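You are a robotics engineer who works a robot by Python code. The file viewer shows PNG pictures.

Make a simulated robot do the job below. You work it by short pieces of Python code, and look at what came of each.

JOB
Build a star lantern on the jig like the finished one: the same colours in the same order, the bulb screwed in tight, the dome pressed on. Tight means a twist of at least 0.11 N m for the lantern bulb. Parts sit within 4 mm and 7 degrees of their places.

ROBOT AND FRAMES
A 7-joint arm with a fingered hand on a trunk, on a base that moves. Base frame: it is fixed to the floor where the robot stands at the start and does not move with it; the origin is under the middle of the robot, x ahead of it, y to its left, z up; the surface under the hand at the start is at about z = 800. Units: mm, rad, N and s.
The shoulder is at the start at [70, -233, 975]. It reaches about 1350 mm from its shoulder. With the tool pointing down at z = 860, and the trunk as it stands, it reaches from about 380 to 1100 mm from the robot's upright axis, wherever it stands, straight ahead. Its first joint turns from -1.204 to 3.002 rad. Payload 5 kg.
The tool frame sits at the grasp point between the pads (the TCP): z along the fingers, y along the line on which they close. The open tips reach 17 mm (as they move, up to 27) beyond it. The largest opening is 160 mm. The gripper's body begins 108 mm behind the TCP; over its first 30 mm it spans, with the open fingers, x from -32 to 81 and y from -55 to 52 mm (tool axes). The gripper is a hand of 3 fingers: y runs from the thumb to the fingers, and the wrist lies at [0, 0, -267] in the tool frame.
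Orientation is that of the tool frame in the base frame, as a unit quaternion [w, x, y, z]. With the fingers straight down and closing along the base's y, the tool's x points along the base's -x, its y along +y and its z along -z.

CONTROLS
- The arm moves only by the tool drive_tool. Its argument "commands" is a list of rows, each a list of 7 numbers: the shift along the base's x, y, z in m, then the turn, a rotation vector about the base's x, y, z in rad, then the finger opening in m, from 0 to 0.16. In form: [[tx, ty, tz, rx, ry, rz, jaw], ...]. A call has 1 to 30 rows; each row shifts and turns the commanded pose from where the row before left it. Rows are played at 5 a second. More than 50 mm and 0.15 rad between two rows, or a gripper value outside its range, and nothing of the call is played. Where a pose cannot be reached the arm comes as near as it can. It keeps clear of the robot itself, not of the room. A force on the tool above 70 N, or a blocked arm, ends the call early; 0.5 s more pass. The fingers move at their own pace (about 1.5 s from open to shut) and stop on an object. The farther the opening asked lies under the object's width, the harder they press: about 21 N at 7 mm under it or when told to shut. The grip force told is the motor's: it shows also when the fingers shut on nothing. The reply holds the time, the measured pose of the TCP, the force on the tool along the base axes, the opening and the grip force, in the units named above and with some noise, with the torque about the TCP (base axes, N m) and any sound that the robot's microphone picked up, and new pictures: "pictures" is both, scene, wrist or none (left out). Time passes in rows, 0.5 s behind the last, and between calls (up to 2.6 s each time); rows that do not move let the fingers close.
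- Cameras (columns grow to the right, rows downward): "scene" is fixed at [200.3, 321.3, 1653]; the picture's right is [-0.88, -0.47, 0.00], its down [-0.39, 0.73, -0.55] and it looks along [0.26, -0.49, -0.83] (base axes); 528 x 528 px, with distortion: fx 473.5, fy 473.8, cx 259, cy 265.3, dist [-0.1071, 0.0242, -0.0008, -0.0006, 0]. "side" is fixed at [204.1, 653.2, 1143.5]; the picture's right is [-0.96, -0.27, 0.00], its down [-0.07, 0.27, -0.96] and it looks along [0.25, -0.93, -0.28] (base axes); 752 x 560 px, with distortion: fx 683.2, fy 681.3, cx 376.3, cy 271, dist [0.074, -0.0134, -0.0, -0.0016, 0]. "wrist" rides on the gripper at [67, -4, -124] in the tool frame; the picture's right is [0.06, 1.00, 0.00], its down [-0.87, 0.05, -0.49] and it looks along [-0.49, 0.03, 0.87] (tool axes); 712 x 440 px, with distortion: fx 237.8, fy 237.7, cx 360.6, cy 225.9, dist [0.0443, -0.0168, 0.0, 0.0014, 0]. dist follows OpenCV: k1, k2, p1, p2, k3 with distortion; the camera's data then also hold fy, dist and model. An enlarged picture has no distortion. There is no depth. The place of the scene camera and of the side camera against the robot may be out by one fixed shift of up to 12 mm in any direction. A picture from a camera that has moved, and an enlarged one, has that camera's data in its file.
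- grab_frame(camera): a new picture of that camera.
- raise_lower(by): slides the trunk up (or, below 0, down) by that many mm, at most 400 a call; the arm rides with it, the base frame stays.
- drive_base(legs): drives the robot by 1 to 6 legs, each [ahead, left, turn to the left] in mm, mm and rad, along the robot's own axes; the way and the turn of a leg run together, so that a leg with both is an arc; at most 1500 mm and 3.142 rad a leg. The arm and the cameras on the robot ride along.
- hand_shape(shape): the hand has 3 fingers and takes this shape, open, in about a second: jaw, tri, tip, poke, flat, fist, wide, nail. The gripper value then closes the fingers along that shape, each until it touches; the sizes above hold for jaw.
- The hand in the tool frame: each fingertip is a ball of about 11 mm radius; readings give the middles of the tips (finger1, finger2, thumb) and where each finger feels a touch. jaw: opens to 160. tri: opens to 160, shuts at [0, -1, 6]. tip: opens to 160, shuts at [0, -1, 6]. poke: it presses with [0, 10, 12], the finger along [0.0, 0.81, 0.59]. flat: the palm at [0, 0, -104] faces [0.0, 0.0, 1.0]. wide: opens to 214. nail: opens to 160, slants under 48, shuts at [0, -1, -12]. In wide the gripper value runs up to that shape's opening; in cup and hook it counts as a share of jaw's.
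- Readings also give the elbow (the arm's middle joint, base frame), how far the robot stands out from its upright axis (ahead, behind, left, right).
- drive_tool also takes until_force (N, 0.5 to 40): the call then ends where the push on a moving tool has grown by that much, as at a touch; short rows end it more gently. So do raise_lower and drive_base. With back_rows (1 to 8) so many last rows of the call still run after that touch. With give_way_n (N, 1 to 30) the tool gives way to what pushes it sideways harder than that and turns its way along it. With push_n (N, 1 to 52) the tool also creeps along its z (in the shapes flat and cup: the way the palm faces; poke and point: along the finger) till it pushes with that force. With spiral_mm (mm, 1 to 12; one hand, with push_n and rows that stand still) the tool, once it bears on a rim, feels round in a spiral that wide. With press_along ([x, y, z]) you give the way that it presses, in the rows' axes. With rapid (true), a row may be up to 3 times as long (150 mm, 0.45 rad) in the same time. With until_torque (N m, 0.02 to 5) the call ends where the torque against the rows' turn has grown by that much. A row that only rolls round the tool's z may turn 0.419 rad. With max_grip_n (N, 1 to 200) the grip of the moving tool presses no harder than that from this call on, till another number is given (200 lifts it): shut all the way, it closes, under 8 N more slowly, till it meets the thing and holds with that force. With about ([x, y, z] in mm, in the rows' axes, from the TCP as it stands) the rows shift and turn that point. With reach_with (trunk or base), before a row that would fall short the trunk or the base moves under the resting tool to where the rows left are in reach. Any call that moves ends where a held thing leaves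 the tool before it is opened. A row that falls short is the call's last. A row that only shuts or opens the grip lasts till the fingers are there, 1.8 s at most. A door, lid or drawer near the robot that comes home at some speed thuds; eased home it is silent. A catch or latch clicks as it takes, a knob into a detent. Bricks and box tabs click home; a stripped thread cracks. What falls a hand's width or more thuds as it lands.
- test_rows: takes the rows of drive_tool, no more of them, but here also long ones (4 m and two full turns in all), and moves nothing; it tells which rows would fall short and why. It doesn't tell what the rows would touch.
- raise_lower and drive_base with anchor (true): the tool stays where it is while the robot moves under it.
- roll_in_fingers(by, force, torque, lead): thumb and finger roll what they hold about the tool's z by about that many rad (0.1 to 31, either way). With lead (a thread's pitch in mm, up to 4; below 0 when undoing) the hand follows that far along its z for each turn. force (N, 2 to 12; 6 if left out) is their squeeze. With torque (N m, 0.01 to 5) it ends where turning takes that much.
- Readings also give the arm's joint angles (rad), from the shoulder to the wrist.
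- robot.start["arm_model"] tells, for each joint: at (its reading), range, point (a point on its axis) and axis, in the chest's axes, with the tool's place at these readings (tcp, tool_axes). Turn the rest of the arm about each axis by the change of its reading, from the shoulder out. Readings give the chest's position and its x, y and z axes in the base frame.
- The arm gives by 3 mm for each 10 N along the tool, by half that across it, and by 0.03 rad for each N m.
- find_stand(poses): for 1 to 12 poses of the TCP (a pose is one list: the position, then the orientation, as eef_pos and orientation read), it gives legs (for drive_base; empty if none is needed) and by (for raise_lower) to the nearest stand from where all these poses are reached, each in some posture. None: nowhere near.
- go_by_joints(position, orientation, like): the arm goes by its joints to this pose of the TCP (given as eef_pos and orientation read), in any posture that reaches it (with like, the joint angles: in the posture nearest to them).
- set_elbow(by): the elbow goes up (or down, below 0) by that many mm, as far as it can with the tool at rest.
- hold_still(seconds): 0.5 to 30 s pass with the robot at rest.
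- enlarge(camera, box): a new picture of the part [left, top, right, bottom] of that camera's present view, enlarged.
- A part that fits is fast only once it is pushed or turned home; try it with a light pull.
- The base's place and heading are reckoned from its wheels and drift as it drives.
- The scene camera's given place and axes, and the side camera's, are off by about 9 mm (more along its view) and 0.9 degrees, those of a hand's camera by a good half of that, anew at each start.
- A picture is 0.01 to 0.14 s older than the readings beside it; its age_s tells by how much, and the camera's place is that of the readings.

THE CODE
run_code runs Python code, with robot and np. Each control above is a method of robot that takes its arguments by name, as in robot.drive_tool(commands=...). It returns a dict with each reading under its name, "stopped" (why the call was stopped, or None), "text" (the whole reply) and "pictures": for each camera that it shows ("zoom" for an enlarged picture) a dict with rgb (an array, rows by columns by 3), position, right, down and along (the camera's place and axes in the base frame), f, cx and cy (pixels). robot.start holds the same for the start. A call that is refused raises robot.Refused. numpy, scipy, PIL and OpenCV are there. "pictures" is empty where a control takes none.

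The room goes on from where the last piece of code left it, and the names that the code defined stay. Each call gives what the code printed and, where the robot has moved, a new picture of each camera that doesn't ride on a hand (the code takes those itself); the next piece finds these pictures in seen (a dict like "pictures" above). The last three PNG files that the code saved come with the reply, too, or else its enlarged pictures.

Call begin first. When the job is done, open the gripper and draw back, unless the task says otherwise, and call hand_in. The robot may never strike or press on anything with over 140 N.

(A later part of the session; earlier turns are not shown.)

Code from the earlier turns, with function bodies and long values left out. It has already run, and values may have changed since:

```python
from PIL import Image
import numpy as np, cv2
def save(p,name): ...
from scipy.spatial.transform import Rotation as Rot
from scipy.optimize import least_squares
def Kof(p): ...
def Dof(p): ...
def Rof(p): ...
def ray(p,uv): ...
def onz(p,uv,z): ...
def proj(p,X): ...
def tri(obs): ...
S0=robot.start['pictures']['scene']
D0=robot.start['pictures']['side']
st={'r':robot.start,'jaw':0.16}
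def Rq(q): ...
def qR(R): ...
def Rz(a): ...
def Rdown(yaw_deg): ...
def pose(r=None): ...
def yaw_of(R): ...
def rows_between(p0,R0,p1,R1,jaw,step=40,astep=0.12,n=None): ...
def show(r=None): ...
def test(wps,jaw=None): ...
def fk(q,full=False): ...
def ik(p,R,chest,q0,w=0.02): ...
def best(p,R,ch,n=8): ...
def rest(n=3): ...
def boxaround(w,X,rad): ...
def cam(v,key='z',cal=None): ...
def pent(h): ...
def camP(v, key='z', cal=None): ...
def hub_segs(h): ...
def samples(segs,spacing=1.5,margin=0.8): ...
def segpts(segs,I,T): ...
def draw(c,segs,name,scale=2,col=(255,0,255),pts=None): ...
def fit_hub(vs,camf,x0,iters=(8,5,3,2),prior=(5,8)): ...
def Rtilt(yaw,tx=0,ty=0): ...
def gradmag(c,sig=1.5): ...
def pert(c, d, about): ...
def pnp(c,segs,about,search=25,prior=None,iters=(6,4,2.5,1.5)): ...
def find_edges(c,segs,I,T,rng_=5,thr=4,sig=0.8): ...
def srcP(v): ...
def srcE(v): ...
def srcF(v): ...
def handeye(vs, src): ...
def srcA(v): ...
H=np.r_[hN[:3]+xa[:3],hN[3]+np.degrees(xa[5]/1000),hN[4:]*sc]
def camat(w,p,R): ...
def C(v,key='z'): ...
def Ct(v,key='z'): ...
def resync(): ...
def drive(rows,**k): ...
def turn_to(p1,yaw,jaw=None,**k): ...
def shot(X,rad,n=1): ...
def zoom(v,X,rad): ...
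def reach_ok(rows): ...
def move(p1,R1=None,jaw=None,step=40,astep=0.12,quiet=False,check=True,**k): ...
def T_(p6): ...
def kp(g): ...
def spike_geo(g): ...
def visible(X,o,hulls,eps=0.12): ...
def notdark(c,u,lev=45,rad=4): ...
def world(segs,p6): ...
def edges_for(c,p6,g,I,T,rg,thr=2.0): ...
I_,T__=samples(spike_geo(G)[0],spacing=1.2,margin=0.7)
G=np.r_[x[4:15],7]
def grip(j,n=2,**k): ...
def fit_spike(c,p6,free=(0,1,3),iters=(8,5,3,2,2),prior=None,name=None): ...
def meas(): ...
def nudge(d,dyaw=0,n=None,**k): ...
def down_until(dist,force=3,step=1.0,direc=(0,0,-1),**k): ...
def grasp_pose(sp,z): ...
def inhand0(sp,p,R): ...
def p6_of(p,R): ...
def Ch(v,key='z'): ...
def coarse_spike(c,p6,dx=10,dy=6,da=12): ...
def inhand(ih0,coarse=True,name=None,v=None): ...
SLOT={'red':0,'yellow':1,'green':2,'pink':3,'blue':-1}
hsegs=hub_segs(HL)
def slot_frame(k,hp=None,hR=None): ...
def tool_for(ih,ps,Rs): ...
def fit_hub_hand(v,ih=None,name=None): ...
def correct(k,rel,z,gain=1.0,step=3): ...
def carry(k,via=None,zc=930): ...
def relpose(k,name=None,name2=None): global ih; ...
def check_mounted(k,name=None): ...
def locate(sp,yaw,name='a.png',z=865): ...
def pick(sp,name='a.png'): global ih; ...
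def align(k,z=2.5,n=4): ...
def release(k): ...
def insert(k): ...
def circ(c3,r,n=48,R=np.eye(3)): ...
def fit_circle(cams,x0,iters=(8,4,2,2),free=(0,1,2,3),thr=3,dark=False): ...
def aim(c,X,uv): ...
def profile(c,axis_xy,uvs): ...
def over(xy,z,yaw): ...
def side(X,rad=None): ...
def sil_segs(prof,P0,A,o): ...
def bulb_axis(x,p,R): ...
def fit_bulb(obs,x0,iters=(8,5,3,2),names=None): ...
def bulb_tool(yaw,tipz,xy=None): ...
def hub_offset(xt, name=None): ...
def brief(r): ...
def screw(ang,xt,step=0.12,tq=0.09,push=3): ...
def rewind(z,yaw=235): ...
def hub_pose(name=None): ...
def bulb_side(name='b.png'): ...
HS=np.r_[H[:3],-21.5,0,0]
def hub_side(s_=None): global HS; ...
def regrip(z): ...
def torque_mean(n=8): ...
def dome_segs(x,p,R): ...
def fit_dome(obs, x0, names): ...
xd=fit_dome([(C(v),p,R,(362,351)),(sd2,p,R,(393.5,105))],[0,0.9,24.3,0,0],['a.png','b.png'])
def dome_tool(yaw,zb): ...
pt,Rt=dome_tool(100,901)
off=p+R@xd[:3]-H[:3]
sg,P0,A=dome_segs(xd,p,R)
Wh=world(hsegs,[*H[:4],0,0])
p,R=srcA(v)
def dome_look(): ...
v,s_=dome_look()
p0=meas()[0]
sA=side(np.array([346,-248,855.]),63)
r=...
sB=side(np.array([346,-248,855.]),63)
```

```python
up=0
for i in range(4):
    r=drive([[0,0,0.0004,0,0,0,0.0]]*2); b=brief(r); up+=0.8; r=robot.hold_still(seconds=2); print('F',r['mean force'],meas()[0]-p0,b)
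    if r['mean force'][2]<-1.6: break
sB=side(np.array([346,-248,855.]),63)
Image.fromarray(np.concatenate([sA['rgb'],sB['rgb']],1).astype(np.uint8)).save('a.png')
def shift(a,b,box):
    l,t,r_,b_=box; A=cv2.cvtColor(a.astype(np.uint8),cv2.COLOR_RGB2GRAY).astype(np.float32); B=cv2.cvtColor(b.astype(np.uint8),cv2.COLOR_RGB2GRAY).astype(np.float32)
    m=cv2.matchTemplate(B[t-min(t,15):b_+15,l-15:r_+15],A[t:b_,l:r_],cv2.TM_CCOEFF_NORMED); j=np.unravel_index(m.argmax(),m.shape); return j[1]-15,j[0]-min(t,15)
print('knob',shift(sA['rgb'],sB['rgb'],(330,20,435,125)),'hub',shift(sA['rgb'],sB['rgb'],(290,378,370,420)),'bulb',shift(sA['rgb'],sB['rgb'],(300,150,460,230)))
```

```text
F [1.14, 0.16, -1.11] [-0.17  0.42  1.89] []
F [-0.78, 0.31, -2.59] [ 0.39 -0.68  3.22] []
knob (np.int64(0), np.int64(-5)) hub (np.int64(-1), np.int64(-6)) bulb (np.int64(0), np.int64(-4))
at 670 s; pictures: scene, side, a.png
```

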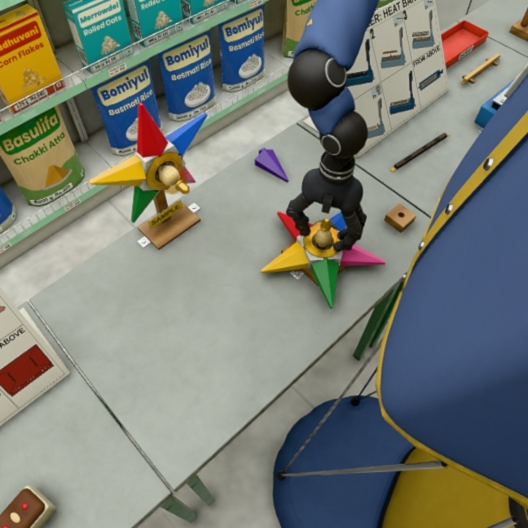

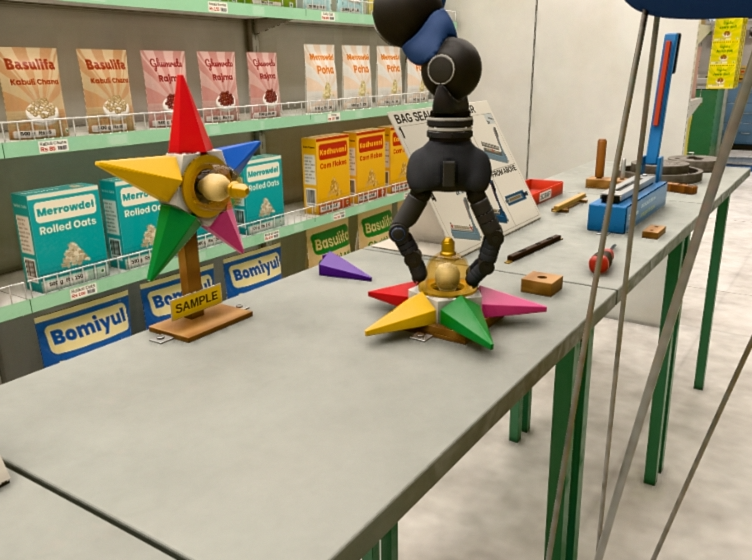

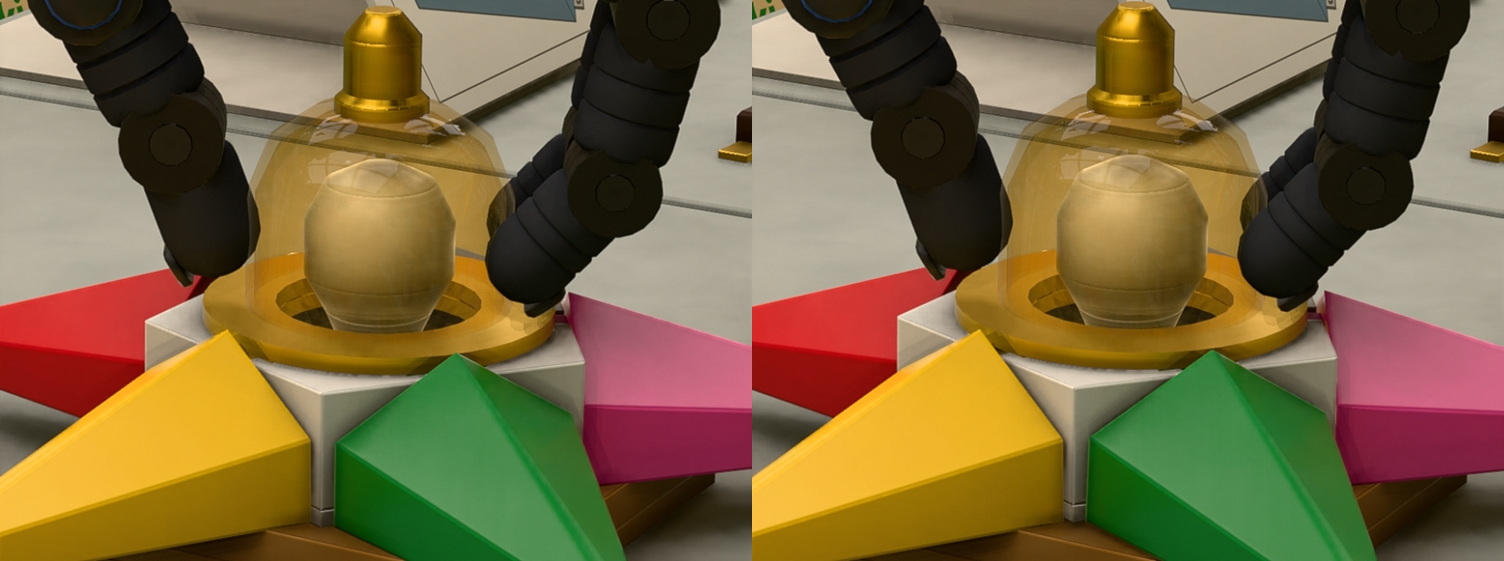

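```python
r=drive([[0,0,0,0,0,0,0.0]]*10,push_n=6); show(); print(brief(r))
r=drive([[0,0,0.0005,0,0,0,0.0]]*3); r=robot.hold_still(seconds=1); print(r['mean force'])
grip(0.076,4); resync(); r=down_until(66,4,3,direc=(0,0,1))
fv=[]
for p,y in [((346,-247,942),100),((360,-247,942),0),((360,-247,942),190)]:
    turn_to(p,y); fv.append(shot(H[:3],150))
save(fv[1]['z'],'b.png')
turn_to([450,-330,960],190)
sF=side(np.array([346,-248,850.]),105); 
cams=[C(v) for v in fv]+[sF]
def fit_multi(cams,q):
    q=np.array(q,float); segs=spike_geo(G)[0]; keep=np.isin(I_%10,[1,2,3])&(I_<20)|(I_==21)
    for rg in (14,8,4,2):
        E=[]
        for c in cams:
            e,n,ok=edges_for(c,q,G,I_,T__,rg,thr=5); X=segpts(segs,I_,T__); ok&=keep&((X[:,0]>12)|(X[:,2]>31))
            # hidden by the dome or the hub?
            hull=[[(H[0]+r_*np.cos(a),H[1]+r_*np.sin(a),z) for a in np.linspace(0,6.28,16) for r_,z in ((33,846),(33,890),(12,922))],[(*P_[:2],z) for P_ in pent(H) for z in (815,851)]]
            ok&=visible(segpts(world(segs,q),I_,T__),c['position'],hull,eps=0); E.append((e,n,ok))
        s=least_squares(lambda x:np.concatenate([((proj(c,segpts(world(segs,x),I_,T__))-e)*n).sum(1)[ok] for c,(e,n,ok) in zip(cams,E)]),q,loss='cauchy',f_scale=1.0); q=s.x
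    return q,np.median(np.abs(s.fun))
hub_side(); al=[]
for n_,k in SLOT.items():
    ps,Rs=slot_frame(k,np.r_[HS[:2],H[2]],Rz(np.radians(HS[3])))
    q,e=fit_multi(cams,p6_of(ps+Rs@[0,0,-31],Rs@Rot.from_euler('y',2,degrees=True).as_matrix())); pi,Ri=T_(q)
    print(n_,p6_of(Rs.T@(pi-ps),Rs.T@Ri),'res %.2f'%e); al.append(world(spike_geo(G)[0],q))
draw(sF,np.concatenate(al),'a.png',scale=1.5); save(sF,'c.png')
```

```text
t 671.8 pos [ 348.4 -246.7  873.8] yaw 99.8 z [0.006, 0.01, -1.0] F [-0.5, 2.4, 6.4] T [-0.04, 0.04, 0.0] gap 52.2 grip 10.4 stop None q [1.278, 0.864, -2.18, 2.367, -1.042, -0.717, -0.38]
[]
[0.76, 2.45, 1.3]
t 680.8 pos [ 348.4 -248.6  939.3] yaw 99.8 z [0.009, 0.011, -1.0] F [0.4, -0.8, -0.1] T [0.01, 0.0, -0.05] gap 75.7 grip 0.0 stop None q [1.391, 0.869, -2.168, 2.484, -1.157, -0.651, -0.23]
t 681.4 pos [ 345.6 -247.1  942.2] yaw 100.1 z [-0.004, -0.002, -1.0] F [-0.1, 0.6, -0.3] T [0.02, 0.02, 0.04] gap 75.7 grip 0.1 stop None q [1.4, 0.85, -2.169, 2.489, -1.18, -0.634, -0.202]
t 684.8 pos [ 360.7 -245.6  943.4] yaw 0.0 z [-0.004, 0.004, -1.0] F [0.5, 0.1, -0.6] T [-0.01, -0.03, 0.0] gap 75.7 grip 0.1 stop None q [1.415, 0.862, -2.149, 2.48, -1.182, -0.6, 1.525]
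t 691.1 pos [ 359.1 -247.3  941.8] yaw -169.8 z [0.0, 0.0, -1.0] F [-0.7, -0.1, -0.3] T [-0.02, -0.01, -0.01] gap 75.7 grip 0.0 stop None q [1.419, 0.852, -2.168, 2.475, -1.173, -0.614, -1.789]
t 692.8 pos [ 448.9 -329.3  959.8] yaw -169.9 z [-0.0, 0.002, -1.0] F [-0.8, 0.4, 0.6] T [-0.02, -0.02, 0.02] gap 75.8 grip 0.2 stop None q [1.501, 1.059, -2.11, 2.325, -1.133, -0.429, -2.136]
   hub by side view [ 345.56 -247.03  -21.34]
red [  0.35   0.24 -30.85  -0.17   2.63   1.  ] res 0.31
yellow [  0.01  -0.79 -30.86   0.04   2.4    0.25] res 0.28
green [ -0.44  -0.63 -31.14   0.56   0.06  -1.14] res 0.39
pink [  0.83   0.22 -33.21   0.54  -0.95  -4.17] res 0.31
blue [  1.06   1.68 -31.78  -0.19   2.27   2.07] res 0.13
at 693 s; pictures: scene, side, b.png, a.png, c.png
```

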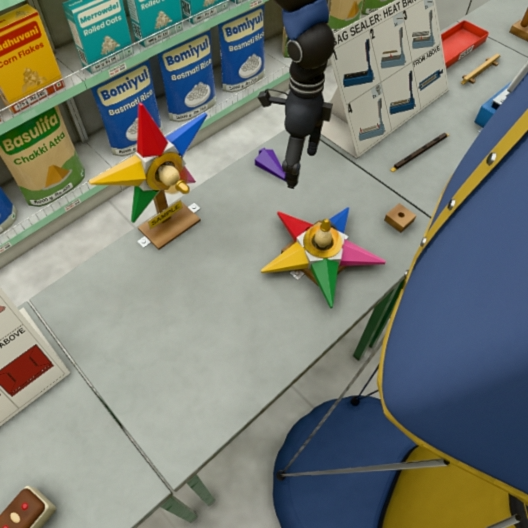

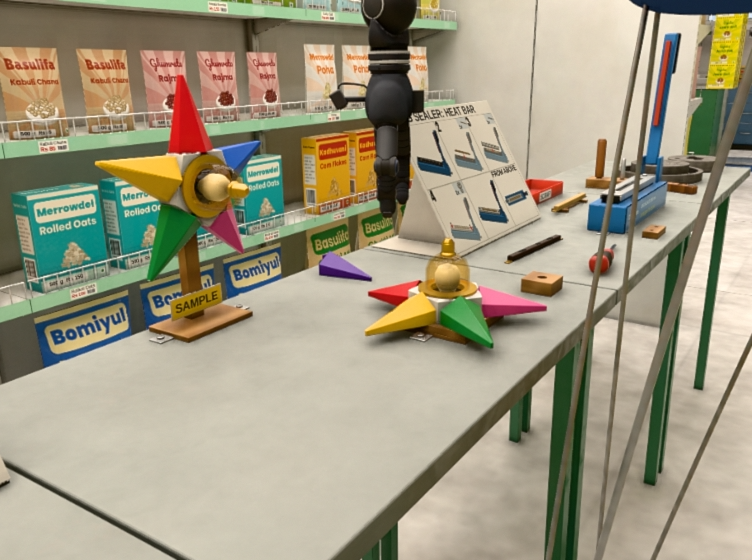

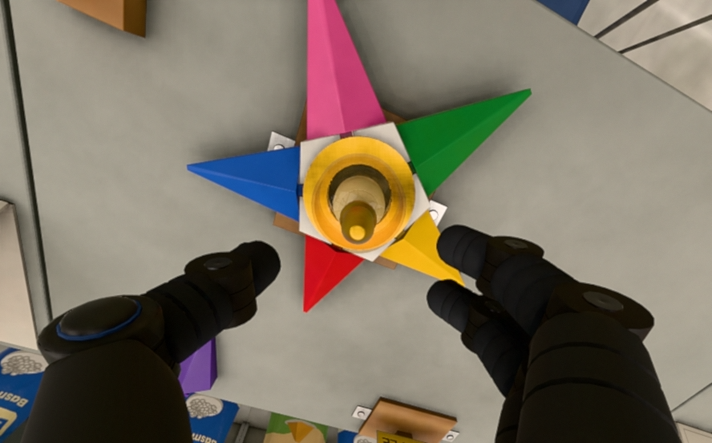

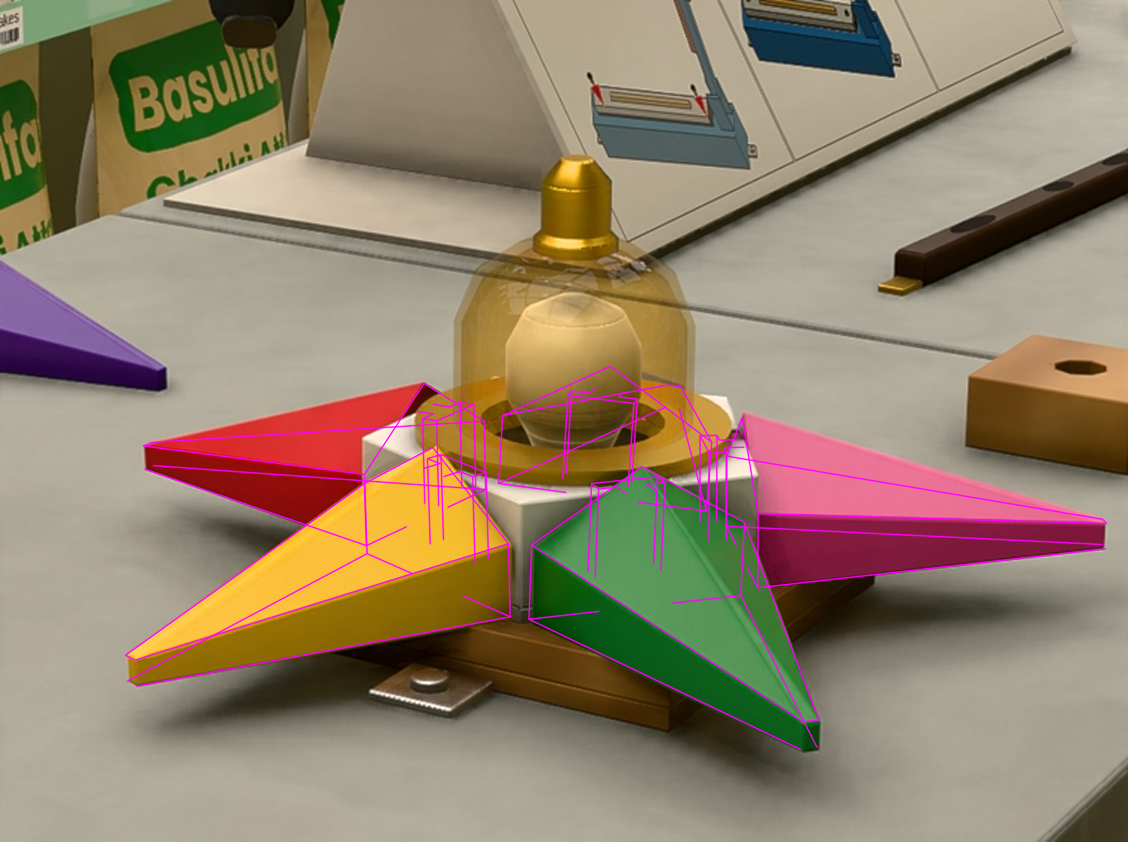

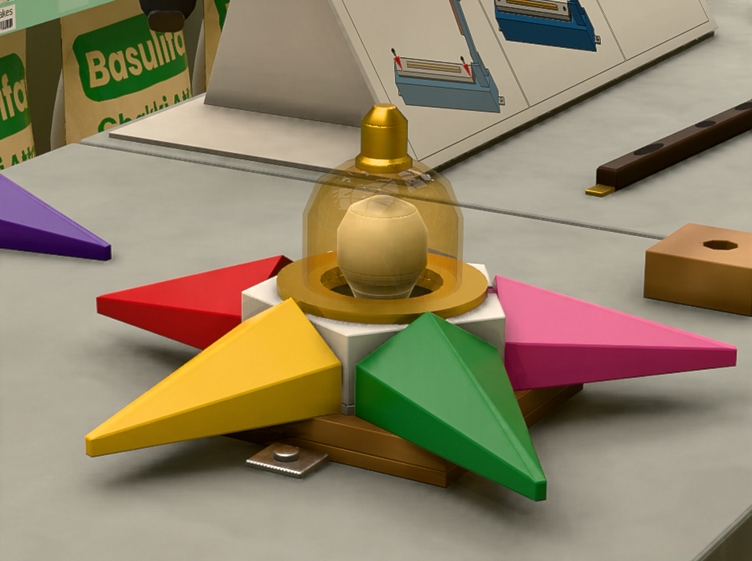

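```python
turn_to([470,-380,1030],180,jaw=0.16)
r=robot.hold_still(seconds=3); print(r['finger_gap'],brief(r))
save(robot.enlarge(camera='scene',box=[80,90,430,340])['pictures']['zoom'],'a.png')
s=robot.grab_frame(camera='scene')['pictures']['scene']; d=robot.grab_frame(camera='side')['pictures']['side']
df=np.abs(d['rgb'].astype(float)-D0['rgb']).max(-1); df2=np.abs(s['rgb'].astype(float)-S0['rgb']).max(-1)
im=np.zeros((560,752+528),np.uint8); im[:,:752]=np.clip(df*2,0,255); im[:528,752:]=np.clip(df2*2,0,255); Image.fromarray(im).save('c.png')
```

```text
t 693.9 pos [ 468.2 -377.  1029.5] yaw 179.9 z [0.002, 0.004, -1.0] F [-0.2, -0.1, 0.0] T [0.03, -0.02, -0.02] gap 159.9 grip 0.0 stop None q [1.665, 1.192, -2.08, 2.36, -1.239, -0.276, -2.028]
159.9 []
at 697 s; pictures: scene, side, a.png, c.png
```

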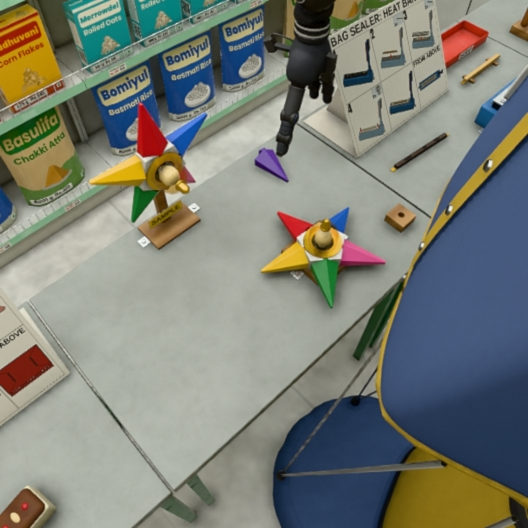

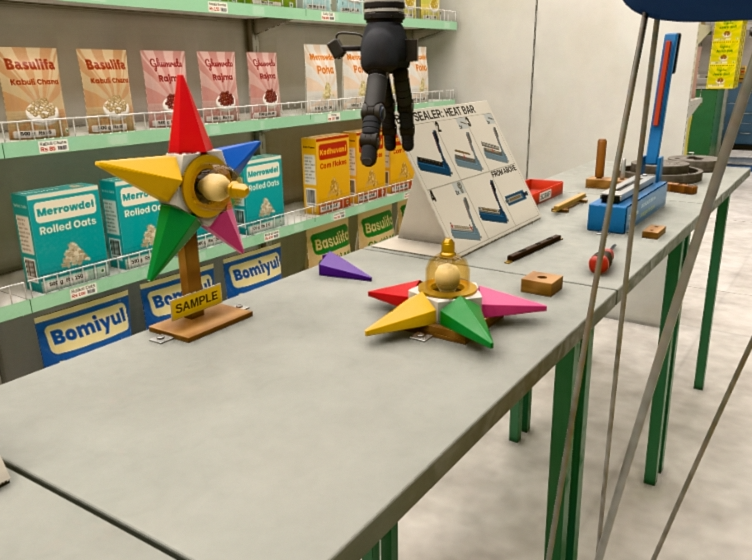

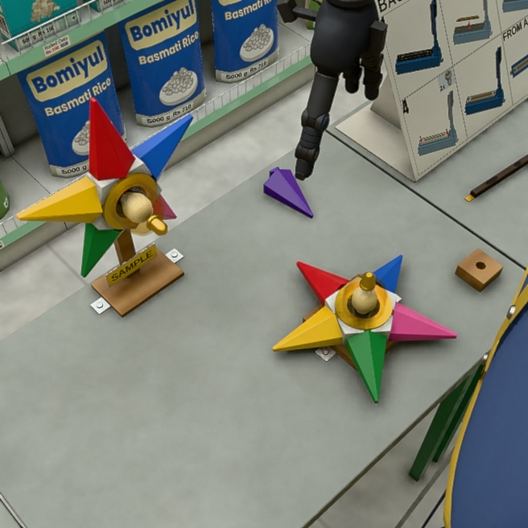

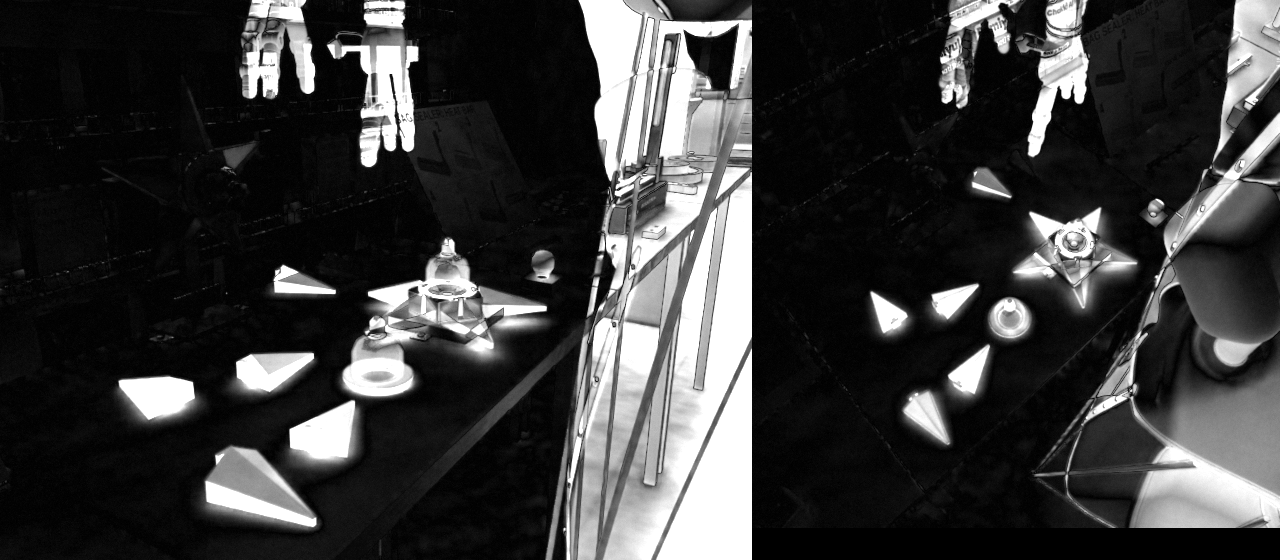

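Request:
hand_in()

```text
Handed in.
```

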